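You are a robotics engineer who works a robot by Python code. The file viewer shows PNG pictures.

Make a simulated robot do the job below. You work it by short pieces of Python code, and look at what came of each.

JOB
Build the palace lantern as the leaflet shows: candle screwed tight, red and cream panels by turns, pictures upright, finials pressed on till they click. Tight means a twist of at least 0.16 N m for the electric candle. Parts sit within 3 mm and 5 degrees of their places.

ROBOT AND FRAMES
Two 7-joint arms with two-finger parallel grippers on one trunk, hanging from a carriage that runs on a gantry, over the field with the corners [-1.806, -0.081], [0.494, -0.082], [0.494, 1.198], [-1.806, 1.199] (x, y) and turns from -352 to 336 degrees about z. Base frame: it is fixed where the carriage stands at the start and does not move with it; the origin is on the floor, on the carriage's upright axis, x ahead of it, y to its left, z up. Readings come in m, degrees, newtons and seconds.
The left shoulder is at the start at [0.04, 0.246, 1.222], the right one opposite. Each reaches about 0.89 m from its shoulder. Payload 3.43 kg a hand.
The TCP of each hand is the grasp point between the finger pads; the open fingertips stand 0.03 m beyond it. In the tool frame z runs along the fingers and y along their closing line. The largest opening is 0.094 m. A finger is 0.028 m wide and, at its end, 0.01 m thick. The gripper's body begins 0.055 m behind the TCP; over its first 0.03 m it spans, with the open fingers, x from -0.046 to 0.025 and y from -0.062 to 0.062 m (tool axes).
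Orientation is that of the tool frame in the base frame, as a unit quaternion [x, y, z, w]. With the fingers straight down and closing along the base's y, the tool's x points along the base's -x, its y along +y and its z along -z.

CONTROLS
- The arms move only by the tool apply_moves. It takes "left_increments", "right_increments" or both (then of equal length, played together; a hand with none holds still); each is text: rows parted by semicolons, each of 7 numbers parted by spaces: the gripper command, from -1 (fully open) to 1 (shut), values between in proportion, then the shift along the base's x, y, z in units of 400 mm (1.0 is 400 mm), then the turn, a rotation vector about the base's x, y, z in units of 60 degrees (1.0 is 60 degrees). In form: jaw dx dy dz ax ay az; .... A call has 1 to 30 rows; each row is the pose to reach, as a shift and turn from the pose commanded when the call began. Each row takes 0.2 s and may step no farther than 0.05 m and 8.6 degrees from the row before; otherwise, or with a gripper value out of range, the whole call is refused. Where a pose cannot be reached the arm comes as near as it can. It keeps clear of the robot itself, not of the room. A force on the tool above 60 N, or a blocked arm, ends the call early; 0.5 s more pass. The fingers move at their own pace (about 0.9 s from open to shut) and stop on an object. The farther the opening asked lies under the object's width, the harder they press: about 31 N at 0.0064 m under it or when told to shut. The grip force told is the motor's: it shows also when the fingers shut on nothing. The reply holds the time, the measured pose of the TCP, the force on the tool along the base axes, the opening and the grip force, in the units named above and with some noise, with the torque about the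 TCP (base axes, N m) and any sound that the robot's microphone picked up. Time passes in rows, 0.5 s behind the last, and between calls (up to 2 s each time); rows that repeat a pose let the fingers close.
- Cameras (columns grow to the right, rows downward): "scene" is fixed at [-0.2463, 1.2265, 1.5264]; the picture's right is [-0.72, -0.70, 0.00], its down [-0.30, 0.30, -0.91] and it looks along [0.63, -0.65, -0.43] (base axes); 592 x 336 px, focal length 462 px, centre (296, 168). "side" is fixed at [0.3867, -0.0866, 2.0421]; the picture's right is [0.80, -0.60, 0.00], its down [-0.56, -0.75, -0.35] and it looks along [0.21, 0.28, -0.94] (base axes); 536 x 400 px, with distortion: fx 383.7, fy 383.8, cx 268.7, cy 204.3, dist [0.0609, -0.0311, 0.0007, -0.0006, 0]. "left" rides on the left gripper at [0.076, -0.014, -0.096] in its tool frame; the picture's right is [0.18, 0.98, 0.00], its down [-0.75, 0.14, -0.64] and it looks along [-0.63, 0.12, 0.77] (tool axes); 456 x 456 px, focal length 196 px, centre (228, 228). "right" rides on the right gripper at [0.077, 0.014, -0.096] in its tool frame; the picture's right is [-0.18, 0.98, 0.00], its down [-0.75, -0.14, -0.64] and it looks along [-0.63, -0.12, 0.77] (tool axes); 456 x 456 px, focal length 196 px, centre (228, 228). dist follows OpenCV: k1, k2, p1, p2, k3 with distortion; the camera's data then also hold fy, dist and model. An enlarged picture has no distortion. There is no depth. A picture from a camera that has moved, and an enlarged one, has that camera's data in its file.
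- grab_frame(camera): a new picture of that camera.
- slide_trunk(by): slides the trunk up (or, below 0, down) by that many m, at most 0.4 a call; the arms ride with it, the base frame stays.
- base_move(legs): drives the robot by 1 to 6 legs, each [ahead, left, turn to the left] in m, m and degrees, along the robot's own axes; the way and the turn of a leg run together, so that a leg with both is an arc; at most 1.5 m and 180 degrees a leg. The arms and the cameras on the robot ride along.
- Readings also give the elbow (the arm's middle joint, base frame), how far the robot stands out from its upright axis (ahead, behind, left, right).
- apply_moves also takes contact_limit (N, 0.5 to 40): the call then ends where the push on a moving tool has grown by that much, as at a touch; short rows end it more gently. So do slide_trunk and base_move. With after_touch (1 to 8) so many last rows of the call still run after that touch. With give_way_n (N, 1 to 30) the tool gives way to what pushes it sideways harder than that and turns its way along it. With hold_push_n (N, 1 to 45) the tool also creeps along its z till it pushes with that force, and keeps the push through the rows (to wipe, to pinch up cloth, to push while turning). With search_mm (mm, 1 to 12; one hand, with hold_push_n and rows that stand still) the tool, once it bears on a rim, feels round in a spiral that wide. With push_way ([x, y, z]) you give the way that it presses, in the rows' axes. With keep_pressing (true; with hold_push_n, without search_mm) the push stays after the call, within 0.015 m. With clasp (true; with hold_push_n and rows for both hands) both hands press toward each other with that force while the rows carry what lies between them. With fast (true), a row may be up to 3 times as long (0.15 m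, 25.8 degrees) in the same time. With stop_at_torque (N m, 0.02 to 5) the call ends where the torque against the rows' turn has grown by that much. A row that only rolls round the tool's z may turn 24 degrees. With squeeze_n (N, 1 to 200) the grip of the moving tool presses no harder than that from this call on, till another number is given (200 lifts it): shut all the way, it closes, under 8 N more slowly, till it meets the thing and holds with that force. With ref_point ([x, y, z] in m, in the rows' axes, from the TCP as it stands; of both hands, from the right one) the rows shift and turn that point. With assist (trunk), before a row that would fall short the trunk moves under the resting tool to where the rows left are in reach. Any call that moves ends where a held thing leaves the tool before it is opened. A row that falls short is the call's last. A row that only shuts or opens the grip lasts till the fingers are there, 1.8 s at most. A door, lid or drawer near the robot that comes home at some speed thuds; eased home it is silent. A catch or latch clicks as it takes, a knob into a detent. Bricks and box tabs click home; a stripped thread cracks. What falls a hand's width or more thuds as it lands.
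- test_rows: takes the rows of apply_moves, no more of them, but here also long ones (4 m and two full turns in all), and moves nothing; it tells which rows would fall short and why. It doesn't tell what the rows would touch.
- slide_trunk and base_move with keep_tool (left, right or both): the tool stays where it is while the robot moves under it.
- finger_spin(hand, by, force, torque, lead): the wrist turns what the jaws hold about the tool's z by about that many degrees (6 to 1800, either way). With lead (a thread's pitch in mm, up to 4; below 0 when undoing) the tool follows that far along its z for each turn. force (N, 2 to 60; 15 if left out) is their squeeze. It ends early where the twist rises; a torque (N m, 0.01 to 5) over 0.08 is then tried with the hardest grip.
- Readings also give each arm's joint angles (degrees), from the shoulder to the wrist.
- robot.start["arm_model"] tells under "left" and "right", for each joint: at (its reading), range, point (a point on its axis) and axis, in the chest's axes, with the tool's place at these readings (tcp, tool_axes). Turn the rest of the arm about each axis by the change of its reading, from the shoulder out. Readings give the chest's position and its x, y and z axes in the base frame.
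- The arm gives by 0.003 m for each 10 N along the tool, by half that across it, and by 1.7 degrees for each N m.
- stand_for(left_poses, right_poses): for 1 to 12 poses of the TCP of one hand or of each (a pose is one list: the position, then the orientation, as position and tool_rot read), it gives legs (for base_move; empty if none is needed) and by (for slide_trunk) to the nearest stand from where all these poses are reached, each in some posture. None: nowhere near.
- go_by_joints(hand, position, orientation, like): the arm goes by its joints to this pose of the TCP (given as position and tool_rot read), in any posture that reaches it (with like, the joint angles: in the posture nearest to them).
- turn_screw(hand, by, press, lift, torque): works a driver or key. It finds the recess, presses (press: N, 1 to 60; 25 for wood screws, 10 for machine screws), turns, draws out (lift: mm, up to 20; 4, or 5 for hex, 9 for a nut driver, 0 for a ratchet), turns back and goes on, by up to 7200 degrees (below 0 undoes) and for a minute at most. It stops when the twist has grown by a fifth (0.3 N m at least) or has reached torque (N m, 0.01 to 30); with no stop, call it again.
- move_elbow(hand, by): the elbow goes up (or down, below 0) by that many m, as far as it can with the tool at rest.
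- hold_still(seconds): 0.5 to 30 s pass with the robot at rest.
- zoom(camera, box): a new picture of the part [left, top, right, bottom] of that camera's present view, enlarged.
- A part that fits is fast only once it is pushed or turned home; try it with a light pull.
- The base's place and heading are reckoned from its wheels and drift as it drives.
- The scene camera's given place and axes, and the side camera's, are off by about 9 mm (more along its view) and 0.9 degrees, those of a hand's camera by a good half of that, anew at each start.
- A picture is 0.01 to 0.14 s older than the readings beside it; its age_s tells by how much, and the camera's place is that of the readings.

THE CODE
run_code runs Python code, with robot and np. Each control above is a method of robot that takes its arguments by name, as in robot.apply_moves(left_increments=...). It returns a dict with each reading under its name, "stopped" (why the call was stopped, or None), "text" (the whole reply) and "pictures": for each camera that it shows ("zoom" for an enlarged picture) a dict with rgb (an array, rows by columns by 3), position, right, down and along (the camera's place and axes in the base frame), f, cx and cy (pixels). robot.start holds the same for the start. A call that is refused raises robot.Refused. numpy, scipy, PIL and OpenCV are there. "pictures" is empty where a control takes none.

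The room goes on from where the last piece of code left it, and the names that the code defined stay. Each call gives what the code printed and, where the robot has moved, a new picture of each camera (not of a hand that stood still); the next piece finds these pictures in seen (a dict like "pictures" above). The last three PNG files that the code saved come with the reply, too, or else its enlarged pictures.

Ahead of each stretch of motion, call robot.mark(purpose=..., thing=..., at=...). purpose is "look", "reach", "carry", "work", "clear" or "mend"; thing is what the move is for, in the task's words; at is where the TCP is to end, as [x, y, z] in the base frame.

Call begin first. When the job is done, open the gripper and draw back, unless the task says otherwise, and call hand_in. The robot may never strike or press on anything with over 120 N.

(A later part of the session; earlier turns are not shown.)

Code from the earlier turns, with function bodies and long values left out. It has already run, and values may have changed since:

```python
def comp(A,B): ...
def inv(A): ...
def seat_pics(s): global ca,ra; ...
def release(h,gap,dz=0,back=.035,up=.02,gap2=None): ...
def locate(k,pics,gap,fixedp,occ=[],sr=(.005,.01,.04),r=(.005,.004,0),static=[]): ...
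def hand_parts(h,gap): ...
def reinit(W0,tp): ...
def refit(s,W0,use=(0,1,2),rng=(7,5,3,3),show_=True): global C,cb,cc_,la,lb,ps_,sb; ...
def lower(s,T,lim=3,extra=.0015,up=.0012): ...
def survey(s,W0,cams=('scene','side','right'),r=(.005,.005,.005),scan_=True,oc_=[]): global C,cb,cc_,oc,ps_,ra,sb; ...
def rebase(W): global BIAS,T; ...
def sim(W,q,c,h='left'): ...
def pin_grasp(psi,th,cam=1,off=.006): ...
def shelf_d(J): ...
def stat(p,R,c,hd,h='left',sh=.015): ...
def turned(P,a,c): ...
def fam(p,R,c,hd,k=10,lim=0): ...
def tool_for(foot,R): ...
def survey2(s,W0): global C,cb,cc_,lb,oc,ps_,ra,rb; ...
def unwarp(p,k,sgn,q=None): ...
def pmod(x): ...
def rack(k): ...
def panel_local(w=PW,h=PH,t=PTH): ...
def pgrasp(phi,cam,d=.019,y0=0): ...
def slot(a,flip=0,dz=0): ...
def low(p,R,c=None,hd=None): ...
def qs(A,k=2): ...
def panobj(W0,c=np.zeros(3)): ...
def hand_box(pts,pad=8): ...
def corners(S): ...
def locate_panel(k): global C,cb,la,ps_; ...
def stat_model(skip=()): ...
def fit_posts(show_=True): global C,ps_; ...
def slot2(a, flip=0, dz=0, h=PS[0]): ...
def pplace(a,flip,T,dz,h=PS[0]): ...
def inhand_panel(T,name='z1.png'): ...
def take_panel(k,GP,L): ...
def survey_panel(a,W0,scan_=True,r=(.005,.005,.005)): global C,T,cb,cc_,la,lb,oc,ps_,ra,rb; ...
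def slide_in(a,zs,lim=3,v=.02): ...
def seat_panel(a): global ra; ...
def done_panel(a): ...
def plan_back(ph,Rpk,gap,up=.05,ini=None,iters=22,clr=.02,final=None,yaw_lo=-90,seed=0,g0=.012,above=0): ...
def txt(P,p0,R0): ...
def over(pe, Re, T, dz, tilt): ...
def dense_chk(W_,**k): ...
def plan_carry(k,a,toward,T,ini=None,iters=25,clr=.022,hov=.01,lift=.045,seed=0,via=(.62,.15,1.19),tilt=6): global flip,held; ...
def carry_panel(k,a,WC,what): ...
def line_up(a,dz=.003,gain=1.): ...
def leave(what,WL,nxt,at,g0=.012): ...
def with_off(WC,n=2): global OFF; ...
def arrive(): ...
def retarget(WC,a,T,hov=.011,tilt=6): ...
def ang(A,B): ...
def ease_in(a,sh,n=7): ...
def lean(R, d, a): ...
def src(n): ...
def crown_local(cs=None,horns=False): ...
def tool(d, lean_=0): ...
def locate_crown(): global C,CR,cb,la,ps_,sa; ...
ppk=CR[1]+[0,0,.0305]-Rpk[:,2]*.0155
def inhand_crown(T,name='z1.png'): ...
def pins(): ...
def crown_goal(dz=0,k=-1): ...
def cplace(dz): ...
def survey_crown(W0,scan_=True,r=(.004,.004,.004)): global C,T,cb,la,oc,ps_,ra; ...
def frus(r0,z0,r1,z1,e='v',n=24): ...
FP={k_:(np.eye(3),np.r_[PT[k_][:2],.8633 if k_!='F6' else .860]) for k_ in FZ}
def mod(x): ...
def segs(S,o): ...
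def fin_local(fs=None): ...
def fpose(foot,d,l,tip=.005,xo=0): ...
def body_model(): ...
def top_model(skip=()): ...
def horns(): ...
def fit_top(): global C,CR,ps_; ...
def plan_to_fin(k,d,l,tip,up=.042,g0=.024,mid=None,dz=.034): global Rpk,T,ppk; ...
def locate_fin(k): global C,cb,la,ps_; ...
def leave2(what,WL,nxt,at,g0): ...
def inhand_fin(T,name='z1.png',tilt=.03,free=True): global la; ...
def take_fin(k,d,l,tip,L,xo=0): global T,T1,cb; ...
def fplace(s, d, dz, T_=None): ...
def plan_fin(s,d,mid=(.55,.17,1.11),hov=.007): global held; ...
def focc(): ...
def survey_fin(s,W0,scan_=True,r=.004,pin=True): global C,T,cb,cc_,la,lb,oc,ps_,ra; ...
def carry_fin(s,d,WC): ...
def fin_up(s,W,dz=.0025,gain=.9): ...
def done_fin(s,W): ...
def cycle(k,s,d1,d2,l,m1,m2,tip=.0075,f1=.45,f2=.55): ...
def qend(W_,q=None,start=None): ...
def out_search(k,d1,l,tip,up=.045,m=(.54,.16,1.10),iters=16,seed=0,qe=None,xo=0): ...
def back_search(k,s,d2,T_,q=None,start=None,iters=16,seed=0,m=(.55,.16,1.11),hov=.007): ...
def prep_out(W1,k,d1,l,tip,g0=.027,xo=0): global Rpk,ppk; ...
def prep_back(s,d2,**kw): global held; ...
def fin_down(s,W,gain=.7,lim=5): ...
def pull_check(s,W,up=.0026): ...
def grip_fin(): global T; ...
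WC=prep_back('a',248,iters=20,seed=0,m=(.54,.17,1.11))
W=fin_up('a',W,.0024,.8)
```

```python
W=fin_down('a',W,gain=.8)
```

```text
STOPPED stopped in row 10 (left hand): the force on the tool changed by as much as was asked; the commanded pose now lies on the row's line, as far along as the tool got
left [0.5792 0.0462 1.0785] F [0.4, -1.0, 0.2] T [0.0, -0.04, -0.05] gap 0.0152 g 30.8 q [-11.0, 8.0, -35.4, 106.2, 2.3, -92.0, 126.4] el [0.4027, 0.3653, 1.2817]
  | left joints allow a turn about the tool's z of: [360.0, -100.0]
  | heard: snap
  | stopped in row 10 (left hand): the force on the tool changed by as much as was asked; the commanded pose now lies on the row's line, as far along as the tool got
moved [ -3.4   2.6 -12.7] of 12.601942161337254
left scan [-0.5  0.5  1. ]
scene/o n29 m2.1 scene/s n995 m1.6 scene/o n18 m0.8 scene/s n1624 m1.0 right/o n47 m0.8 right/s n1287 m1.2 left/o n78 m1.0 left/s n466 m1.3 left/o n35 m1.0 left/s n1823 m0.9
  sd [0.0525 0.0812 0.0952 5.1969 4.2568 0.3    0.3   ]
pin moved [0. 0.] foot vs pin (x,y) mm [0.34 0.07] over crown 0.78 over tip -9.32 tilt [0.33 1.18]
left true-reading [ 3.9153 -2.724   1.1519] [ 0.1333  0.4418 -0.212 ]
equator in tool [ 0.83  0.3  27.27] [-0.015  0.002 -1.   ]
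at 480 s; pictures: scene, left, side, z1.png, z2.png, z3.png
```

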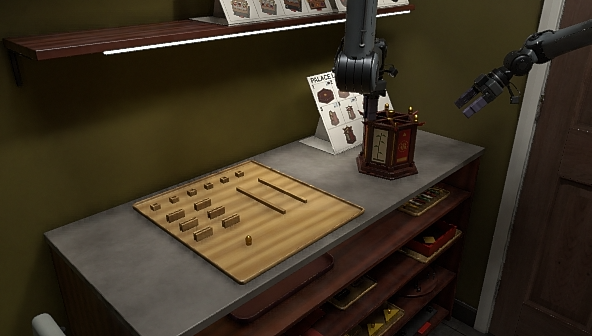

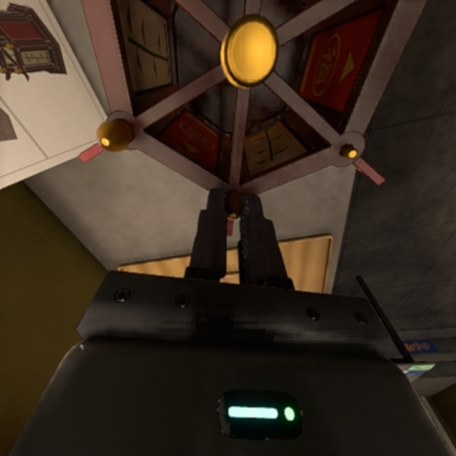

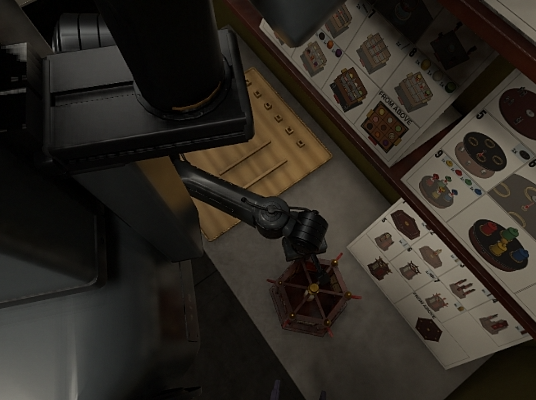

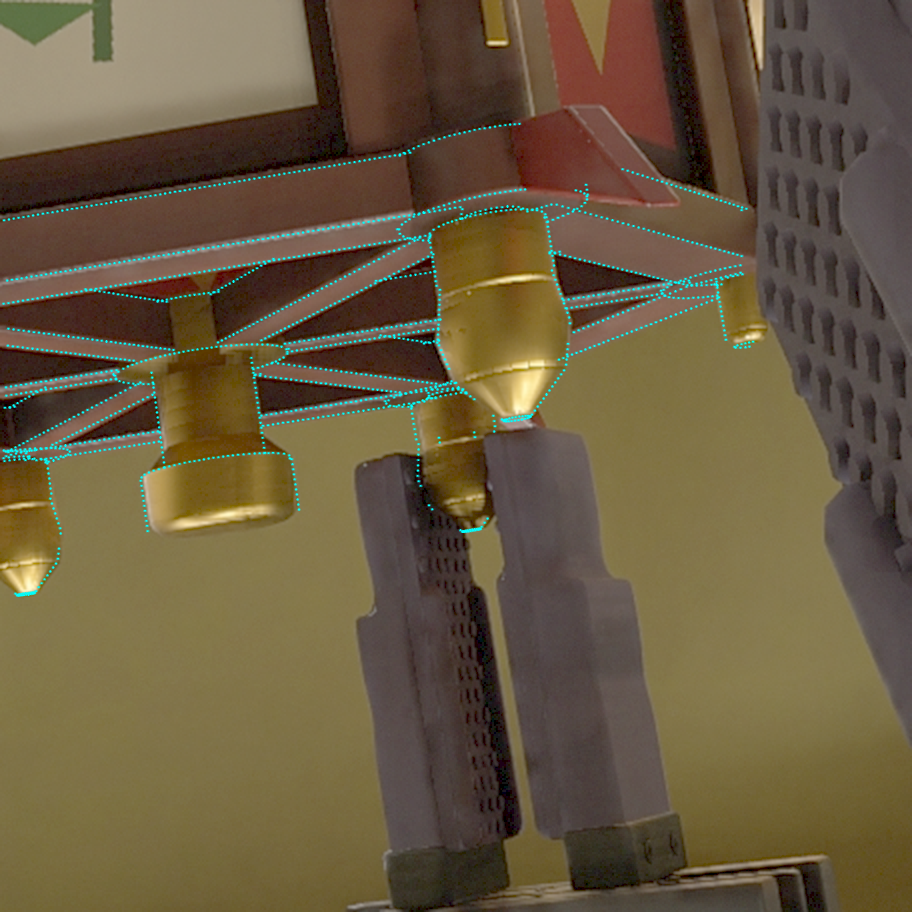

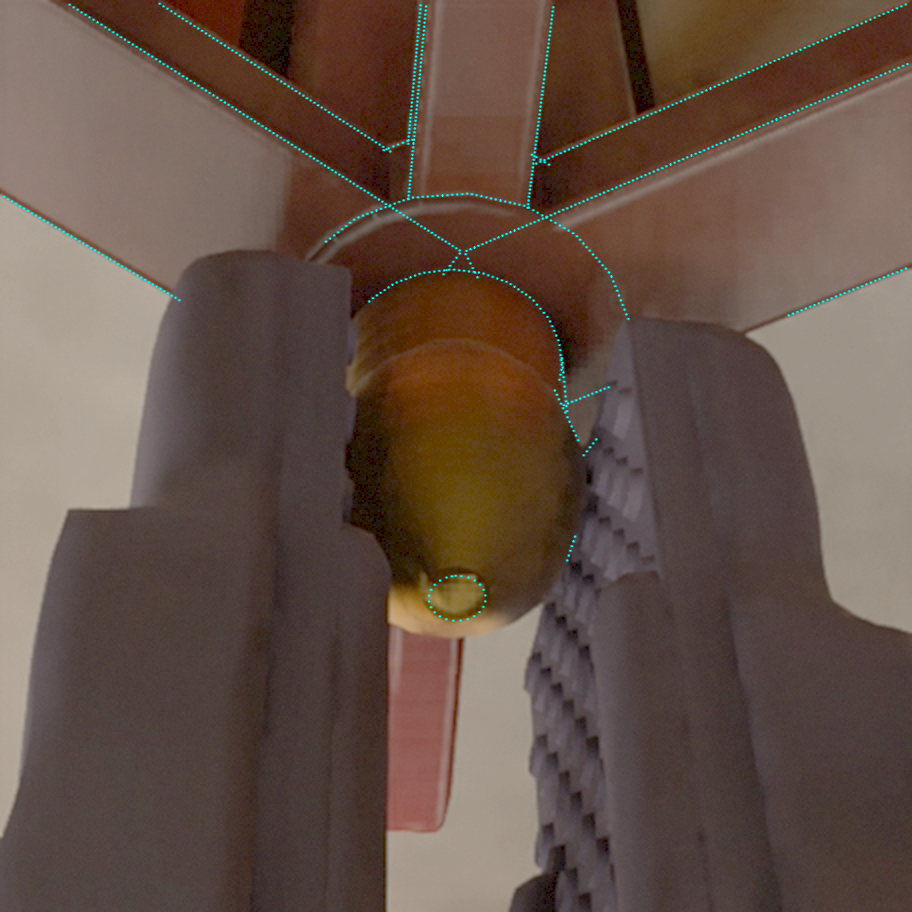

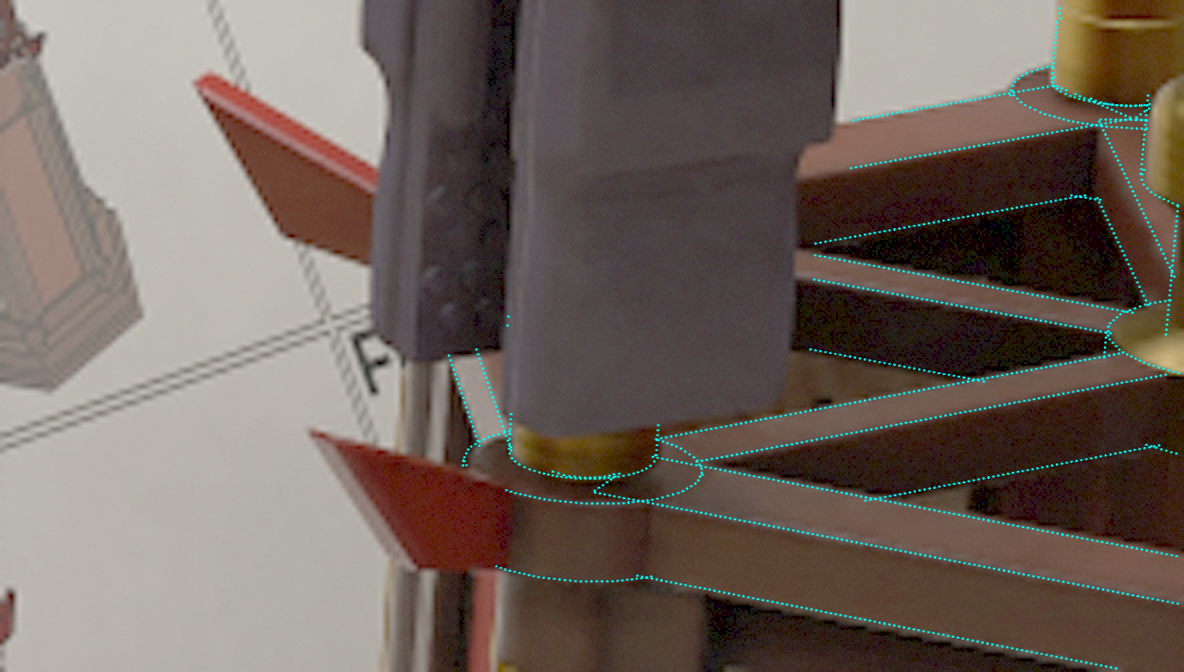

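```python
ok=pull_check('a',W,up=.0024);print(ok)
```

```text
left [0.5812 0.0444 1.0826] F [0.3, -0.6, -1.2] T [-0.03, 0.01, 0.01] gap 0.0152 g 30.9 q [-10.6, 7.6, -35.2, 106.0, 2.2, -92.9, 126.1] el [0.4046, 0.3616, 1.2834]
  | left joints allow a turn about the tool's z of: [360.0, -100.0]
pull: moved [ 2.  -1.8  4.1] mean force [0.03, -0.03, -1.71]
left [0.5808 0.0442 1.079 ] F [1.0, 0.5, 2.7] T [0.05, -0.07, -0.01] gap 0.0152 g 31.4 q [-10.6, 7.5, -35.3, 105.6, 2.3, -92.6, 126.2] el [0.4046, 0.3616, 1.2834]
  | left joints allow a turn about the tool's z of: [360.0, -100.0]
back: moved [ 1.6 -2.   0.5] mean force [0.13, 0.18, 1.32]
True
at 482 s; pictures: scene, side, z1.png
```

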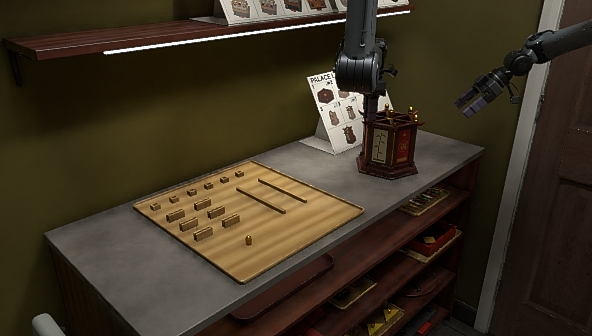

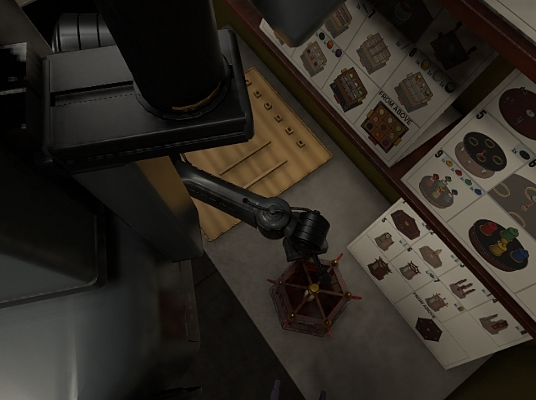

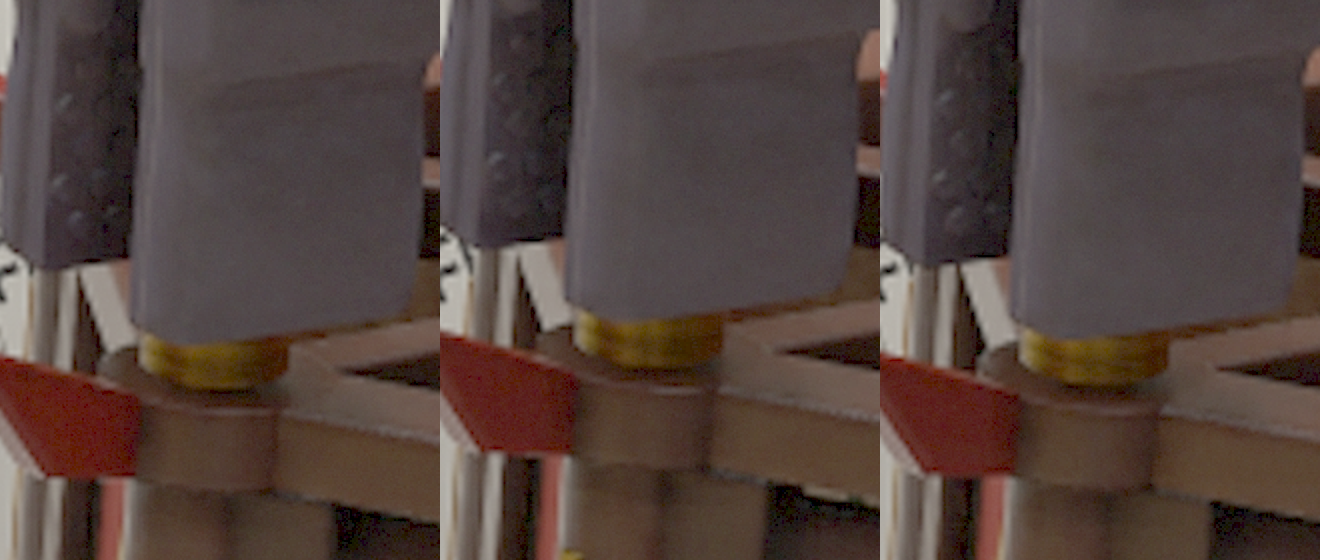

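```python
done_fin('a',W)
k='F5';d1,l,tip=180,3,.0075
res=[]
for sd in (0,1):
    Wb,pp,Rp=out_search(k,d1,l,tip,up=.05,m=(.56,.17,1.11),iters=18,seed=sd); qe=qend(Wb+[(pp,Rp)]); res.append((Wb,qe))
Tp=comp(inv((Rp,pp)),FP[k])
for d2 in (140,150):
    Wc=back_search(k,'f',d2,Tp,q=res[0][1],start=(pp,Rp),iters=14,seed=0,m=(.52,.17,1.11));qend(Wc,q=res[0][1],start=(pp,Rp))
```

```text
cost 28.3 rows 17 len 0.67 clear 23 arm 107 margin 15 err 0.003 [-34.  68. -51.  79.  -0.  -7. 102.]
    [0.57  0.173 1.106] [ 0.22  0.19 -0.96] [-0.55 -0.79 -0.28]
    [0.531 0.501 1.002] [ 0.18  0.1  -0.98] [-0.96 -0.21 -0.19]
   margin 15 q1min -39 q2min 7 q4max 124 q6min -100 end [-30.  61. -51.  70.  -2.  -5.  98.] rows 20
cost 30.6 rows 17 len 0.67 clear 23 arm 107 margin 14 err 0.004 [-45.  20.  34.  75. -42. -29.  37.]
    [0.543 0.2   1.101] [-0.1   0.11 -0.99] [-0.67 -0.75 -0.02]
    [0.536 0.481 0.981] [-0.02  0.19 -0.98] [-1.   -0.06  0.  ]
   margin 14 q1min -49 q2min 6 q4max 123 q6min -101 end [-40.  20.  31.  65. -38. -26.  32.] rows 20
cost 29.7 rows 17 len 0.68 clear 19 arm 154 margin 14 err 0.005 [ -8.  15. -55. 110.   5. -92.  37.]
    [0.523 0.448 1.011] [ 0.29 -0.13 -0.95] [-0.93  0.19 -0.31]
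    [0.508 0.171 1.12 ] [ 0.14  0.08 -0.99] [-0.88  0.47 -0.09]
   margin 14 q1min -40 q2min 15 q4max 130 q6min -96 end [ -8.  15. -55. 110.   4. -92.  37.] rows 19
cost 29.7 rows 17 len 0.68 clear 18 arm 160 margin 14 err 0.005 [ -8.  14. -53. 110.  -4. -92.  53.]
    [0.513 0.412 1.001] [ 0.31 -0.28 -0.91] [-0.94  0.06 -0.34]
    [0.503 0.182 1.118] [ 0.12  0.04 -0.99] [-0.98  0.16 -0.11]
   margin 14 q1min -40 q2min 14 q4max 130 q6min -96 end [ -8.  14. -53. 110.  -4. -92.  53.] rows 20
at 482 s; pictures: none, as the robot has not moved
```

```python
W1=res[1][0];WL=prep_out(W1,k,d1,l,tip)
Wc=back_search(k,'f',143,Tp,q=res[1][1],start=(pp,Rp),iters=14,seed=0,m=(.52,.17,1.11));qend(Wc,q=res[1][1],start=(pp,Rp))
```

```text
left n 60 ik err 0.0002 min margin 14 q end [-41.  22.  28.  66. -37. -24.  35.] el [0.32 0.53 1.37]
   clear: fing-F5 4.7@55, fing-Na 5.2@0, fing-tray 6.8@59, fing-table 10.1@59, fing-Sa 10.3@0, fing-crown 15.2@0
20 rows: every row is in reach
cost 29.7 rows 17 len 0.68 clear 19 arm 135 margin 16 err 0.005 [ -9.  14. -51. 110.  -7. -92.  48.]
    [0.529 0.478 0.96 ] [-0.    0.19 -0.98] [-0.97  0.22  0.05]
    [0.516 0.147 1.121] [ 0.04  0.02 -1.  ] [-0.93  0.37 -0.03]
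   margin 16 q1min -50 q2min 14 q4max 127 q6min -96 end [ -9.  14. -51. 110.  -7. -92.  48.] rows 20
at 482 s; pictures: scene, side
```

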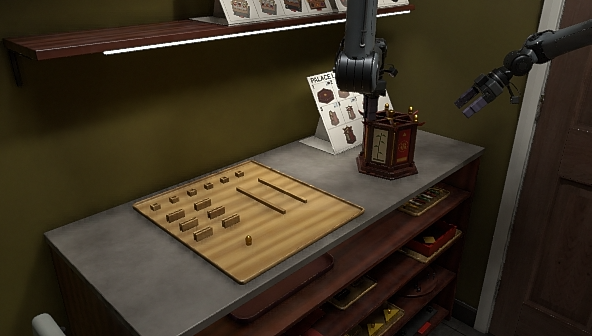

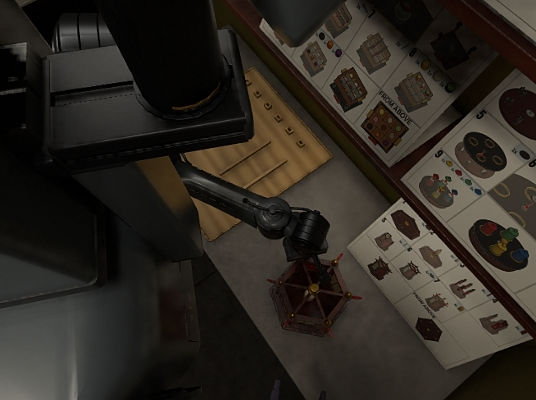

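```python
r=leave2('finial',WL,'finial',ppk,.027); fit_top(); L=locate_fin(k)
```

```text
left [0.5809 0.0442 1.0789] F [-0.1, -0.2, 0.3] T [0.02, -0.03, 0.03] gap 0.0273 g 0.0 q [-10.6, 7.5, -35.2, 105.6, 2.3, -92.6, 126.1] el [0.4054, 0.3584, 1.2788]
  | left joints allow a turn about the tool's z of: [360.0, -100.0]
left [0.5229 0.6111 0.9333] F [0.4, -0.6, 0.2] T [-0.02, 0.02, -0.01] gap 0.0273 g 0.1 q [-46.1, 21.8, 31.2, 74.2, -40.7, -26.6, 39.6] el [0.2985, 0.5374, 1.3858]
  | left joints allow a turn about the tool's z of: [280.0, -340.0]
  left err mm [-0.9  0.6 -1. ] deg [-0.24 -0.21  0.45]
crown vs goal [-0.43  0.27  0.67] [-0.07  0.   -0.16]
b finial off socket [-0.2  0.3] over crown 1.2 | a finial off socket [0.  0.4] over crown 1.1 | f pin off socket [0.1 0. ] over crown 0.4 | e finial off socket [ 0.3 -0. ] over crown 1.2 | d finial off socket [-0.2 -0.1] over crown 1.2 | c finial off socket [-0.1  0.8] over crown 1.2 | 
scan [-1.2  0.  -0. ]
left/o n90 m1.1 scene/o n75 m0.4
  sd [0.2712 0.2458 0.0967]
finial [ 0.0399 -0.0506 -0.0054] true-reading [ 0.1801 -1.9875  0.1919] [ 0.241   0.2202 -0.4521]
at 487 s; pictures: scene, left, side, z3.png, z1.png, z2.png
```

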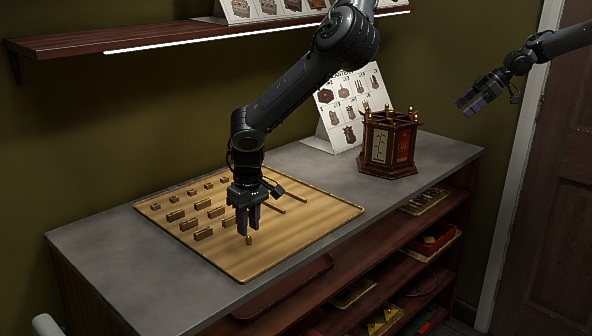

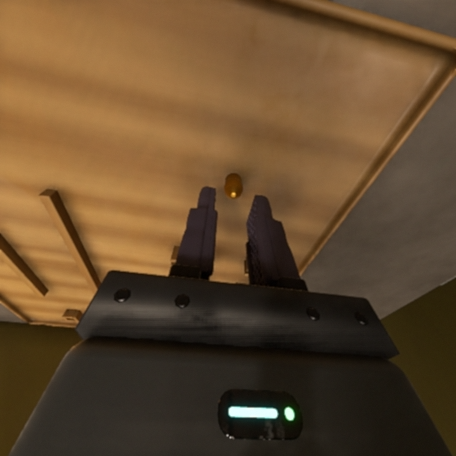

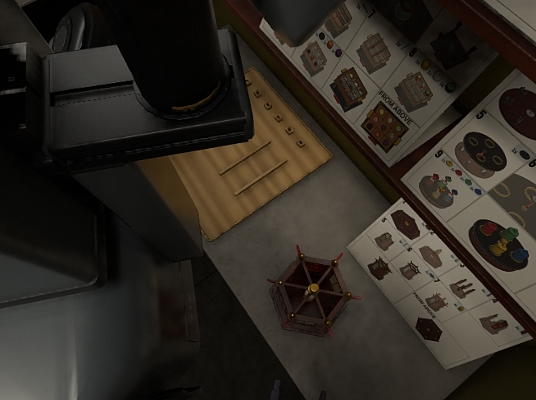

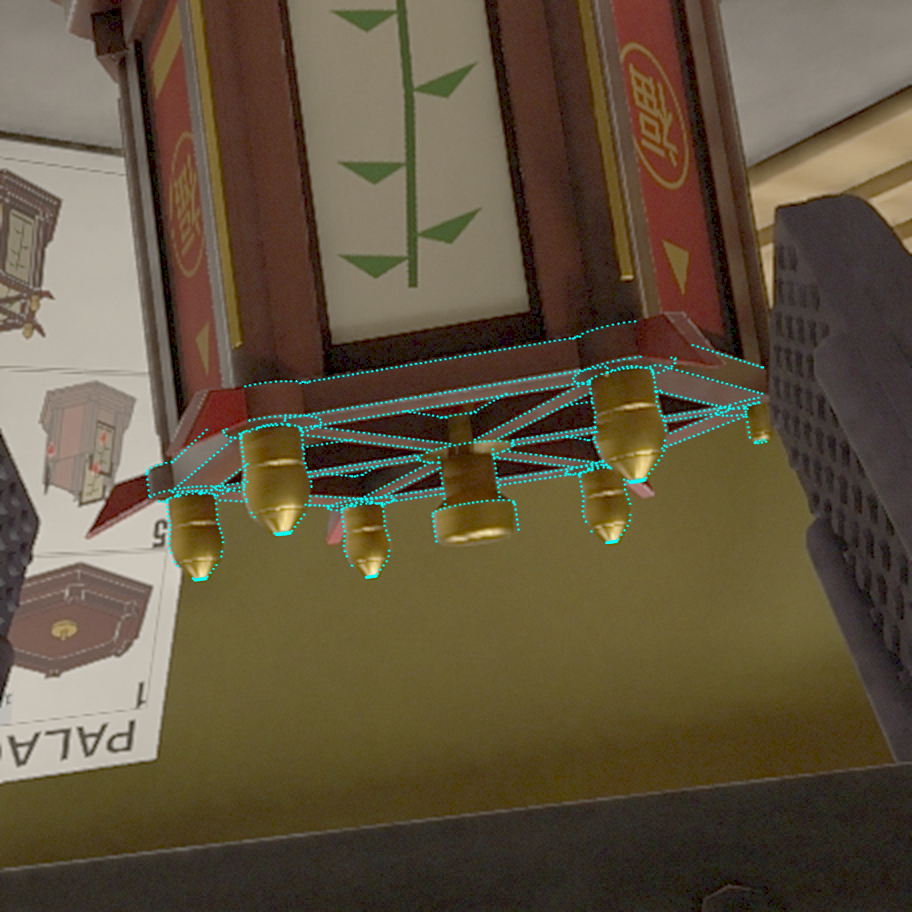

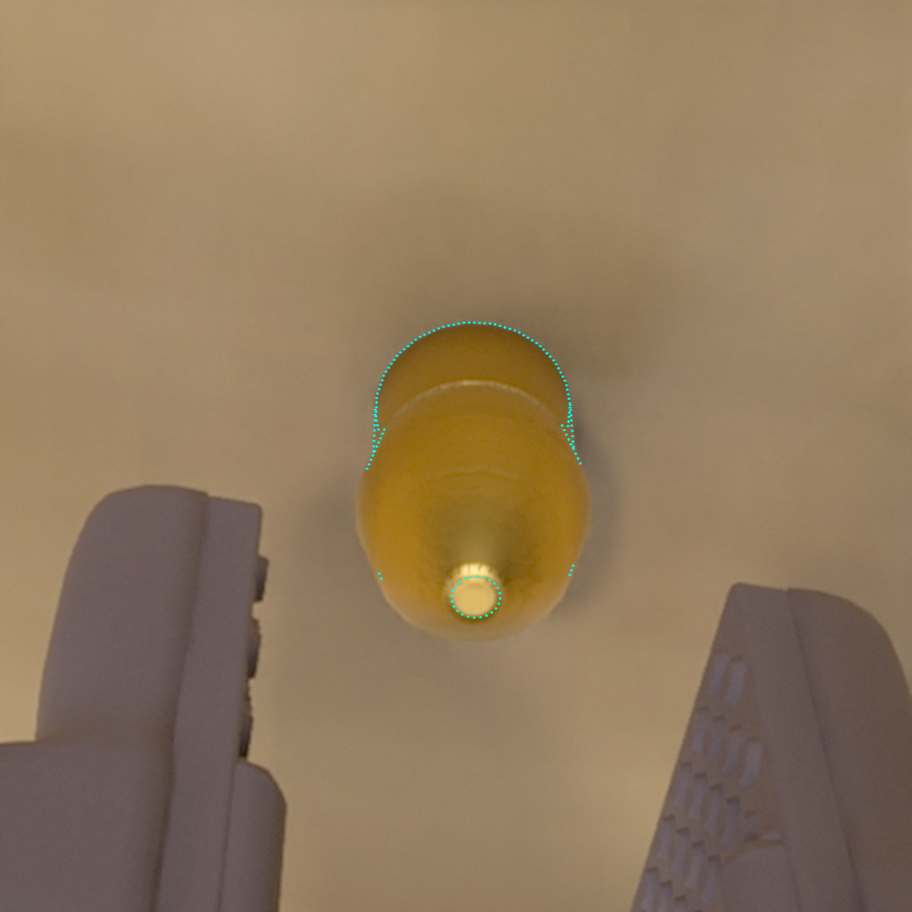

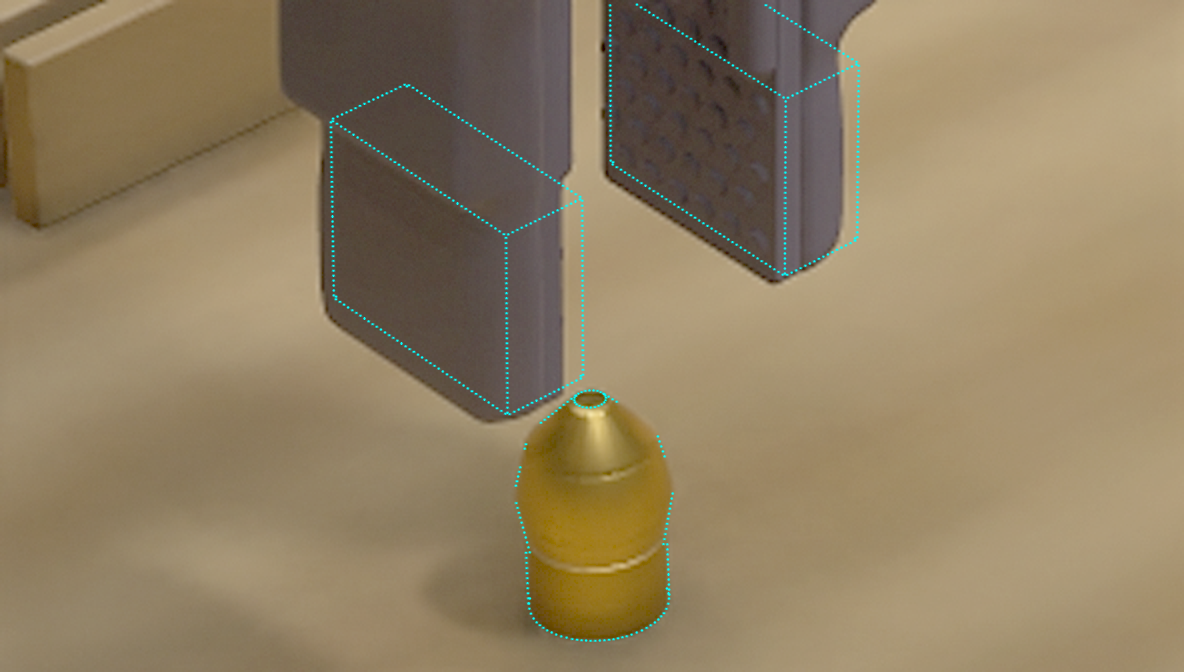

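```python
take_fin(k,d1,l,tip,L)
```

```text
left [0.5231 0.6136 0.8989] F [0.1, 0.5, 0.0] T [-0.01, -0.01, -0.03] gap 0.0273 g 0.1 q [-41.1, 22.7, 28.0, 64.8, -37.1, -23.5, 35.4] el [0.3251, 0.5294, 1.3683]
  | left joints allow a turn about the tool's z of: [280.0, -330.0]
  left err mm [-0.7  3.1 -1.4] deg [-0.01 -0.09  0.57]
planned [-0.  -0.  23.5] [-0.0523 -0.     -0.9986]
left/o n104 m1.8
  sd [0.2144 0.0557 0.3513 2.5413 2.7835 0.001 ]
equator in tool [-0.6742 -2.3102 23.5687] axis [-0.0508 -0.0036 -0.9987]
at 488 s; pictures: scene, left, side, z1.png, z2.png
```

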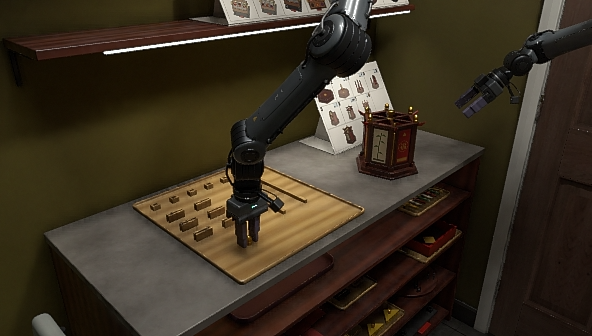

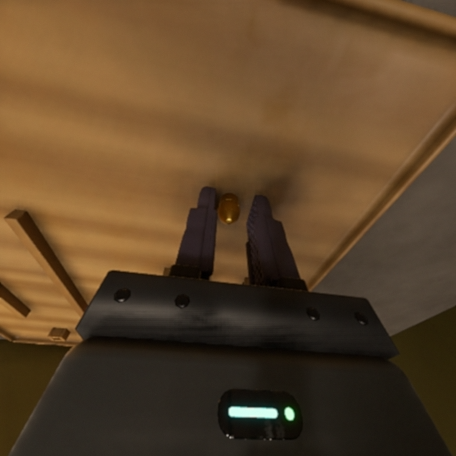

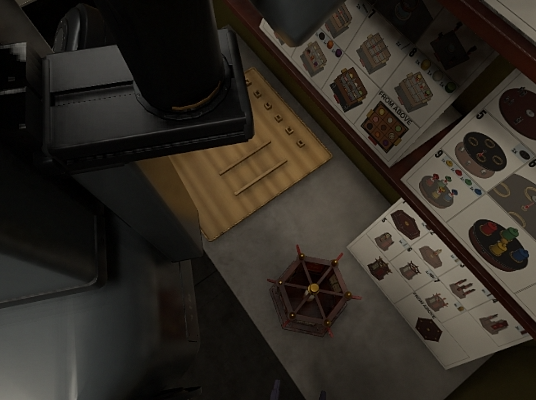

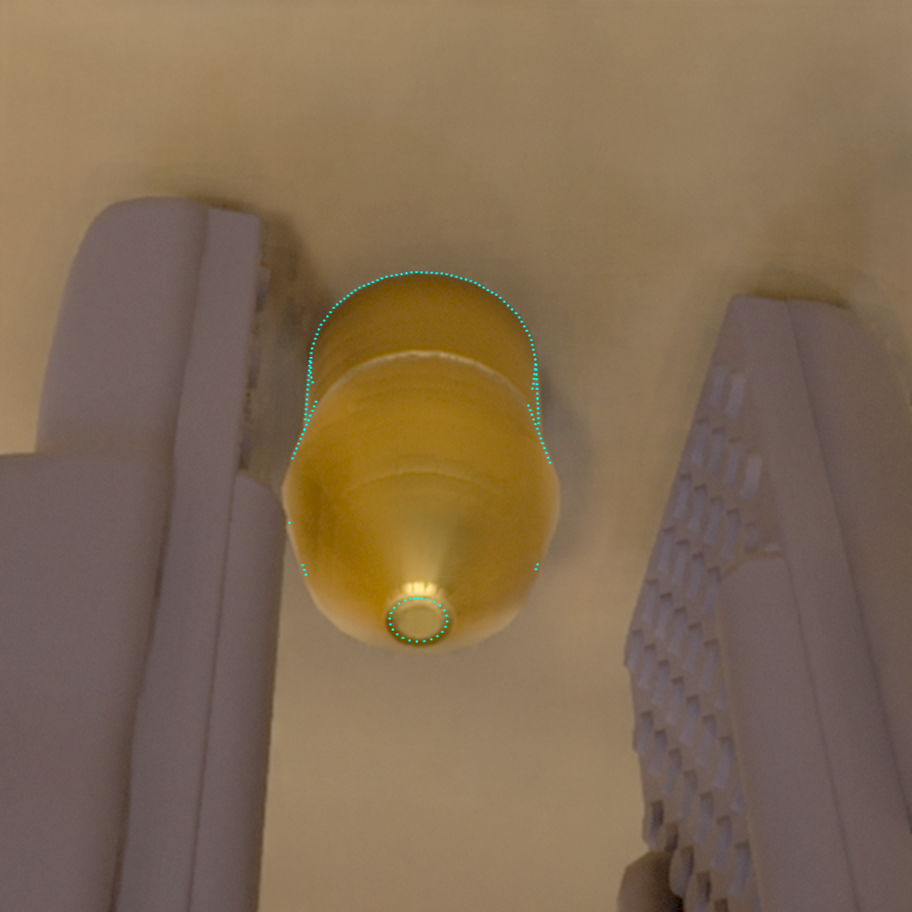

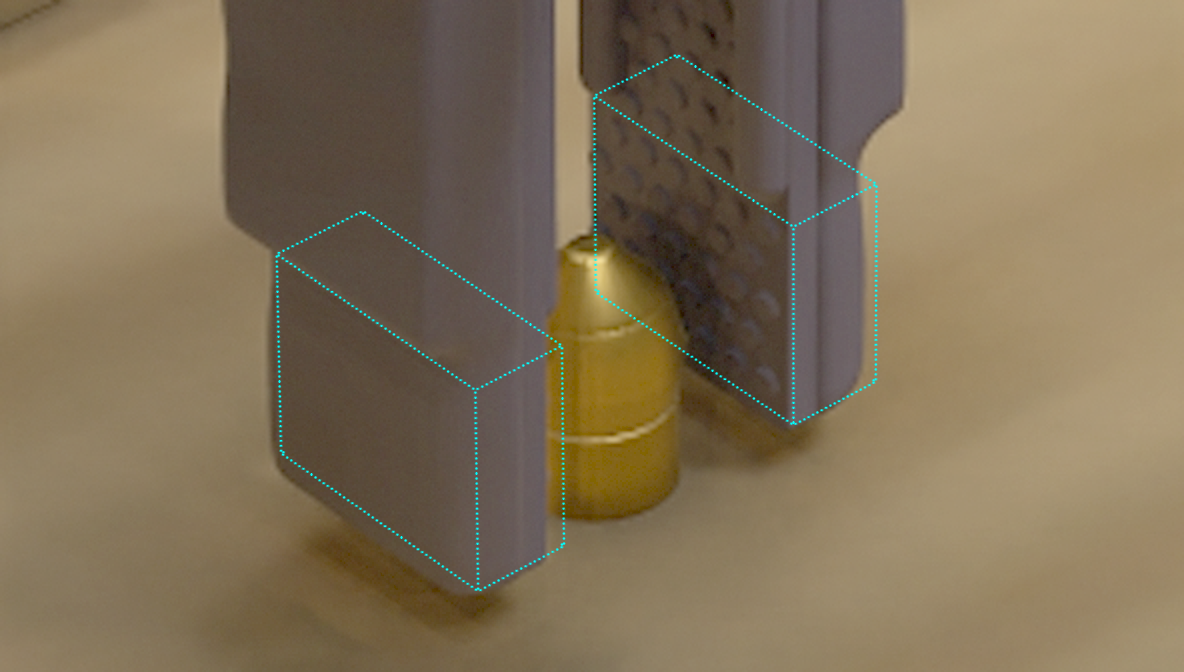

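```python
grip_fin(); WC=prep_back('f',143,iters=20,seed=0,m=(.52,.17,1.11)); qend(WC)
```

```text
shift [-0.     -2.6102  0.    ]
left [0.5223 0.6123 0.9002] F [-0.5, 1.2, 0.3] T [0.0, 0.03, 0.02] gap 0.0151 g 30.9 q [-41.3, 22.4, 27.9, 65.4, -37.0, -23.8, 35.6] el [0.3217, 0.5276, 1.3713]
  | left joints allow a turn about the tool's z of: [280.0, -330.0]
left/o n81 m1.7
  sd [0.2415 0.0847 0.3917 3.3019 3.6174 0.001 ]
equator in tool [-0.9287  0.2685 23.1191] axis [-0.0516 -0.001  -0.9987]
cost 29.3 rows 17 len 0.68 clear 18 arm 135 margin 17 err 0.004 [ -9.  14. -51. 110.  -7. -92.  48.]
    [0.529 0.449 0.962] [ 0.01  0.19 -0.98] [-0.95  0.31  0.05]
    [0.506 0.15  1.116] [ 0.01  0.03 -1.  ] [-0.95  0.31  0.  ]
left n 60 ik err 0.0002 min margin 17 q end [ -9.  14. -51. 110.  -9. -92.  49.] el [0.42 0.39 1.29]
   clear: held-tray 4.8@0, held-table 8.1@0, held-Sf 8.8@59, fing-tray 11.1@0, fing-table 14.4@0, fing-Sf 15.2@59, held-crown 16.3@59, fing-crown 22.7@59
[[-45  22  29  72 -38 -27  38]
 [-49  18  22  91 -31 -42  37]
 [-49  19   6 104 -17 -59  31]
 [-48  19  -3 115 -11 -69  33]
 [-42  23 -18 123  -3 -80  38]
 [-29  24 -34 126  -1 -91  48]
 [-15  18 -46 120  -7 -96  50]
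 [ -9  14 -51 110  -9 -92  49]]
left n 1 ik err 0.0000 min margin 26 q end [ -8.  14. -51. 108.  -9. -89.  50.] el [0.42 0.39 1.29]
   clear: held-Sf -0.3@0, held-crown 1.4@0, fing-Sf 4.3@0, fing-crown 6.6@0
20 rows: every row is in reach
   margin 17 q1min -49 q2min 14 q4max 126 q6min -96 end [ -9.  14. -51. 110.  -7. -92.  48.] rows 20
at 489 s; pictures: scene, left, side, z1.png, z2.png
```

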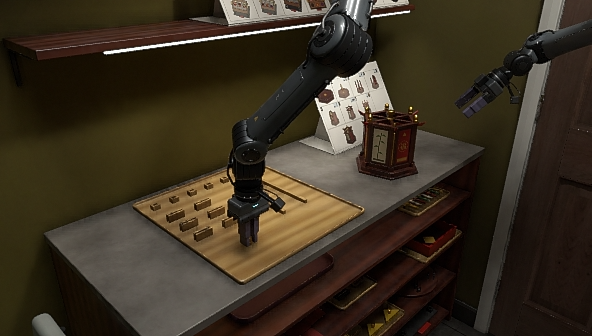

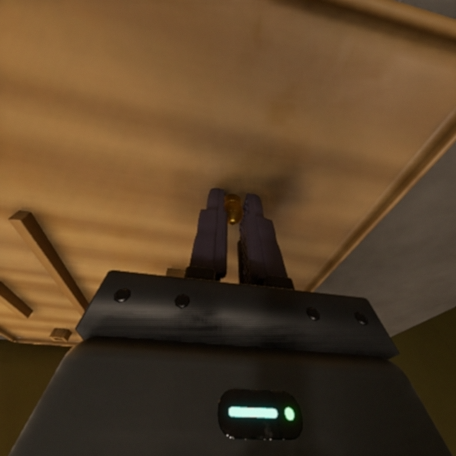

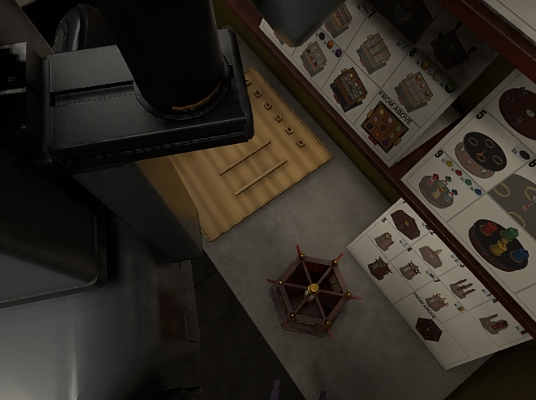

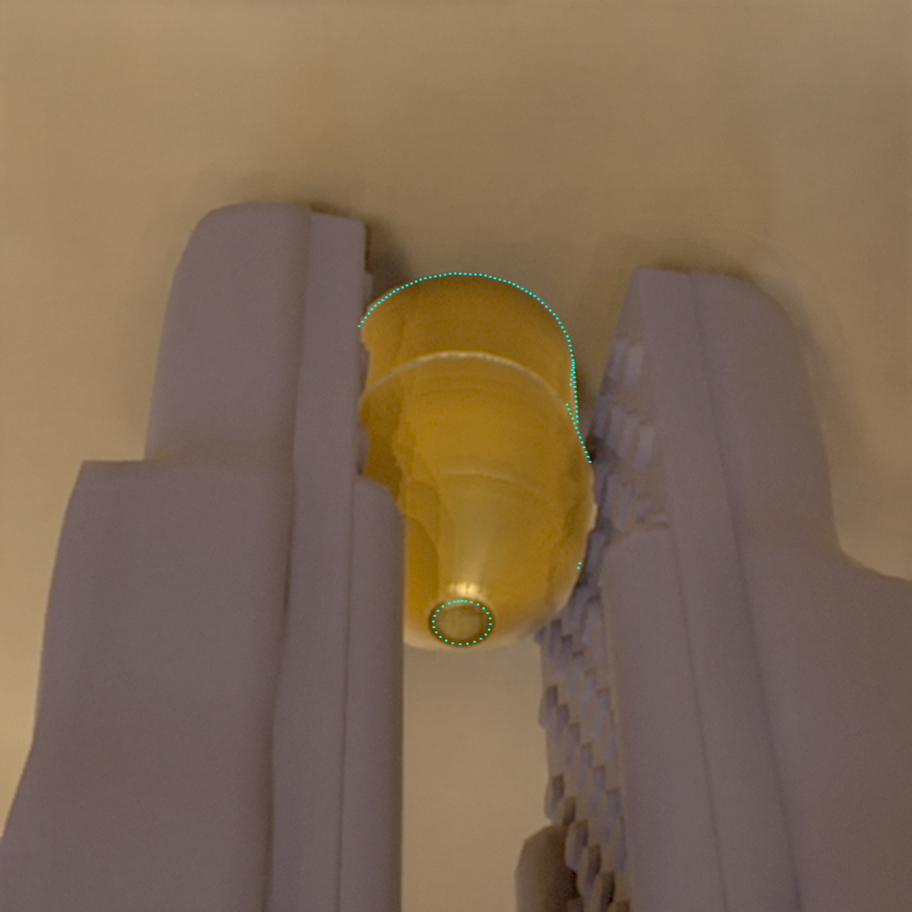

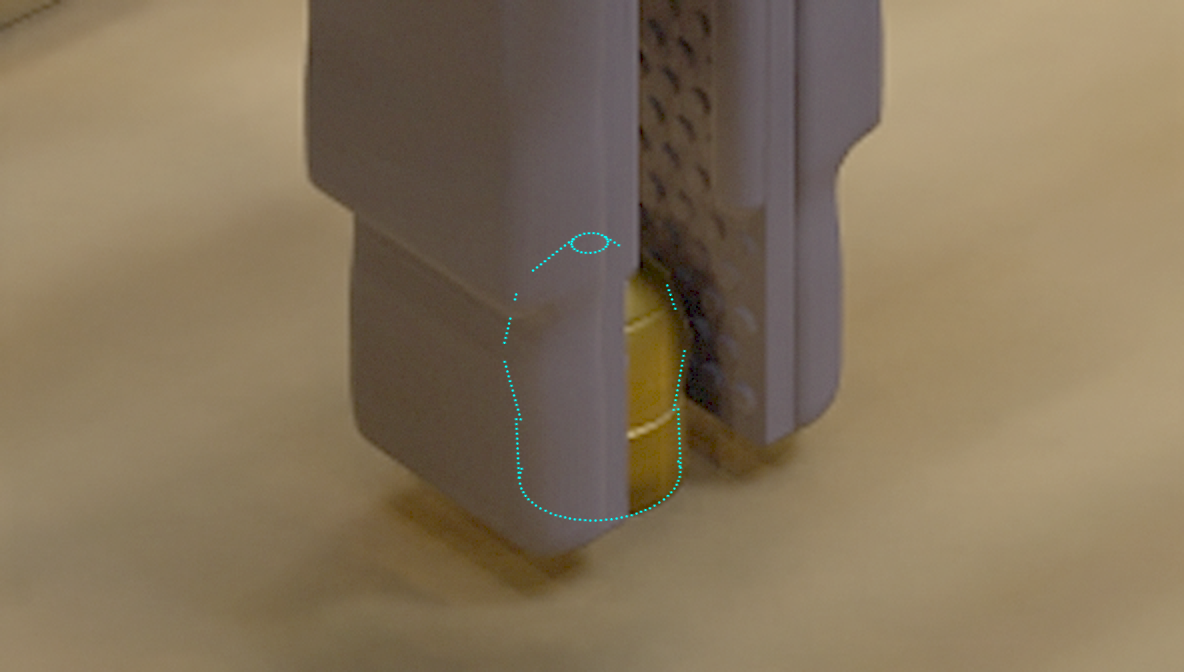

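```python
r=carry_fin('f',143,WC); W=survey_fin('f',arrive())
```

```text
OFF [ 0.5082 -4.4277 -0.4376]
left [0.4965 0.0229 1.09  ] F [-0.1, 0.4, 1.0] T [-0.02, -0.01, -0.01] gap 0.0151 g 31.0 q [-8.4, 13.9, -51.7, 110.1, -8.0, -91.4, 49.7] el [0.4257, 0.3866, 1.2878]
  | left joints allow a turn about the tool's z of: [270.0, -180.0]
  left err mm [-1.6  3.7 -1.3] deg [-0.4  -0.31  0.49]
left scan [-0.5 -0.   0.5]
scene/o n102 m1.5 scene/s n1454 m1.6 scene/o n64 m0.7 scene/s n1645 m1.0 right/o n30 m1.2 right/s n920 m1.2 left/o n81 m0.6 left/s n583 m1.5 left/o n41 m1.3 left/s n1253 m0.8
  sd [0.0841 0.0703 0.0908 4.1619 4.571  0.1208 0.1062]
pin moved [0.05 0.  ] foot vs pin (x,y) mm [-1.07 -0.98] over crown 16.46 over tip 6.36 tilt [-0.73  0.75]
left true-reading [ 0.2092 -0.0788  0.8789] [0.1269 0.032  0.2951]
equator in tool [-0.55  0.12 22.9 ] [-0.04   0.001 -0.999]
at 493 s; pictures: scene, left, side, z1.png, z2.png, z3.png
```

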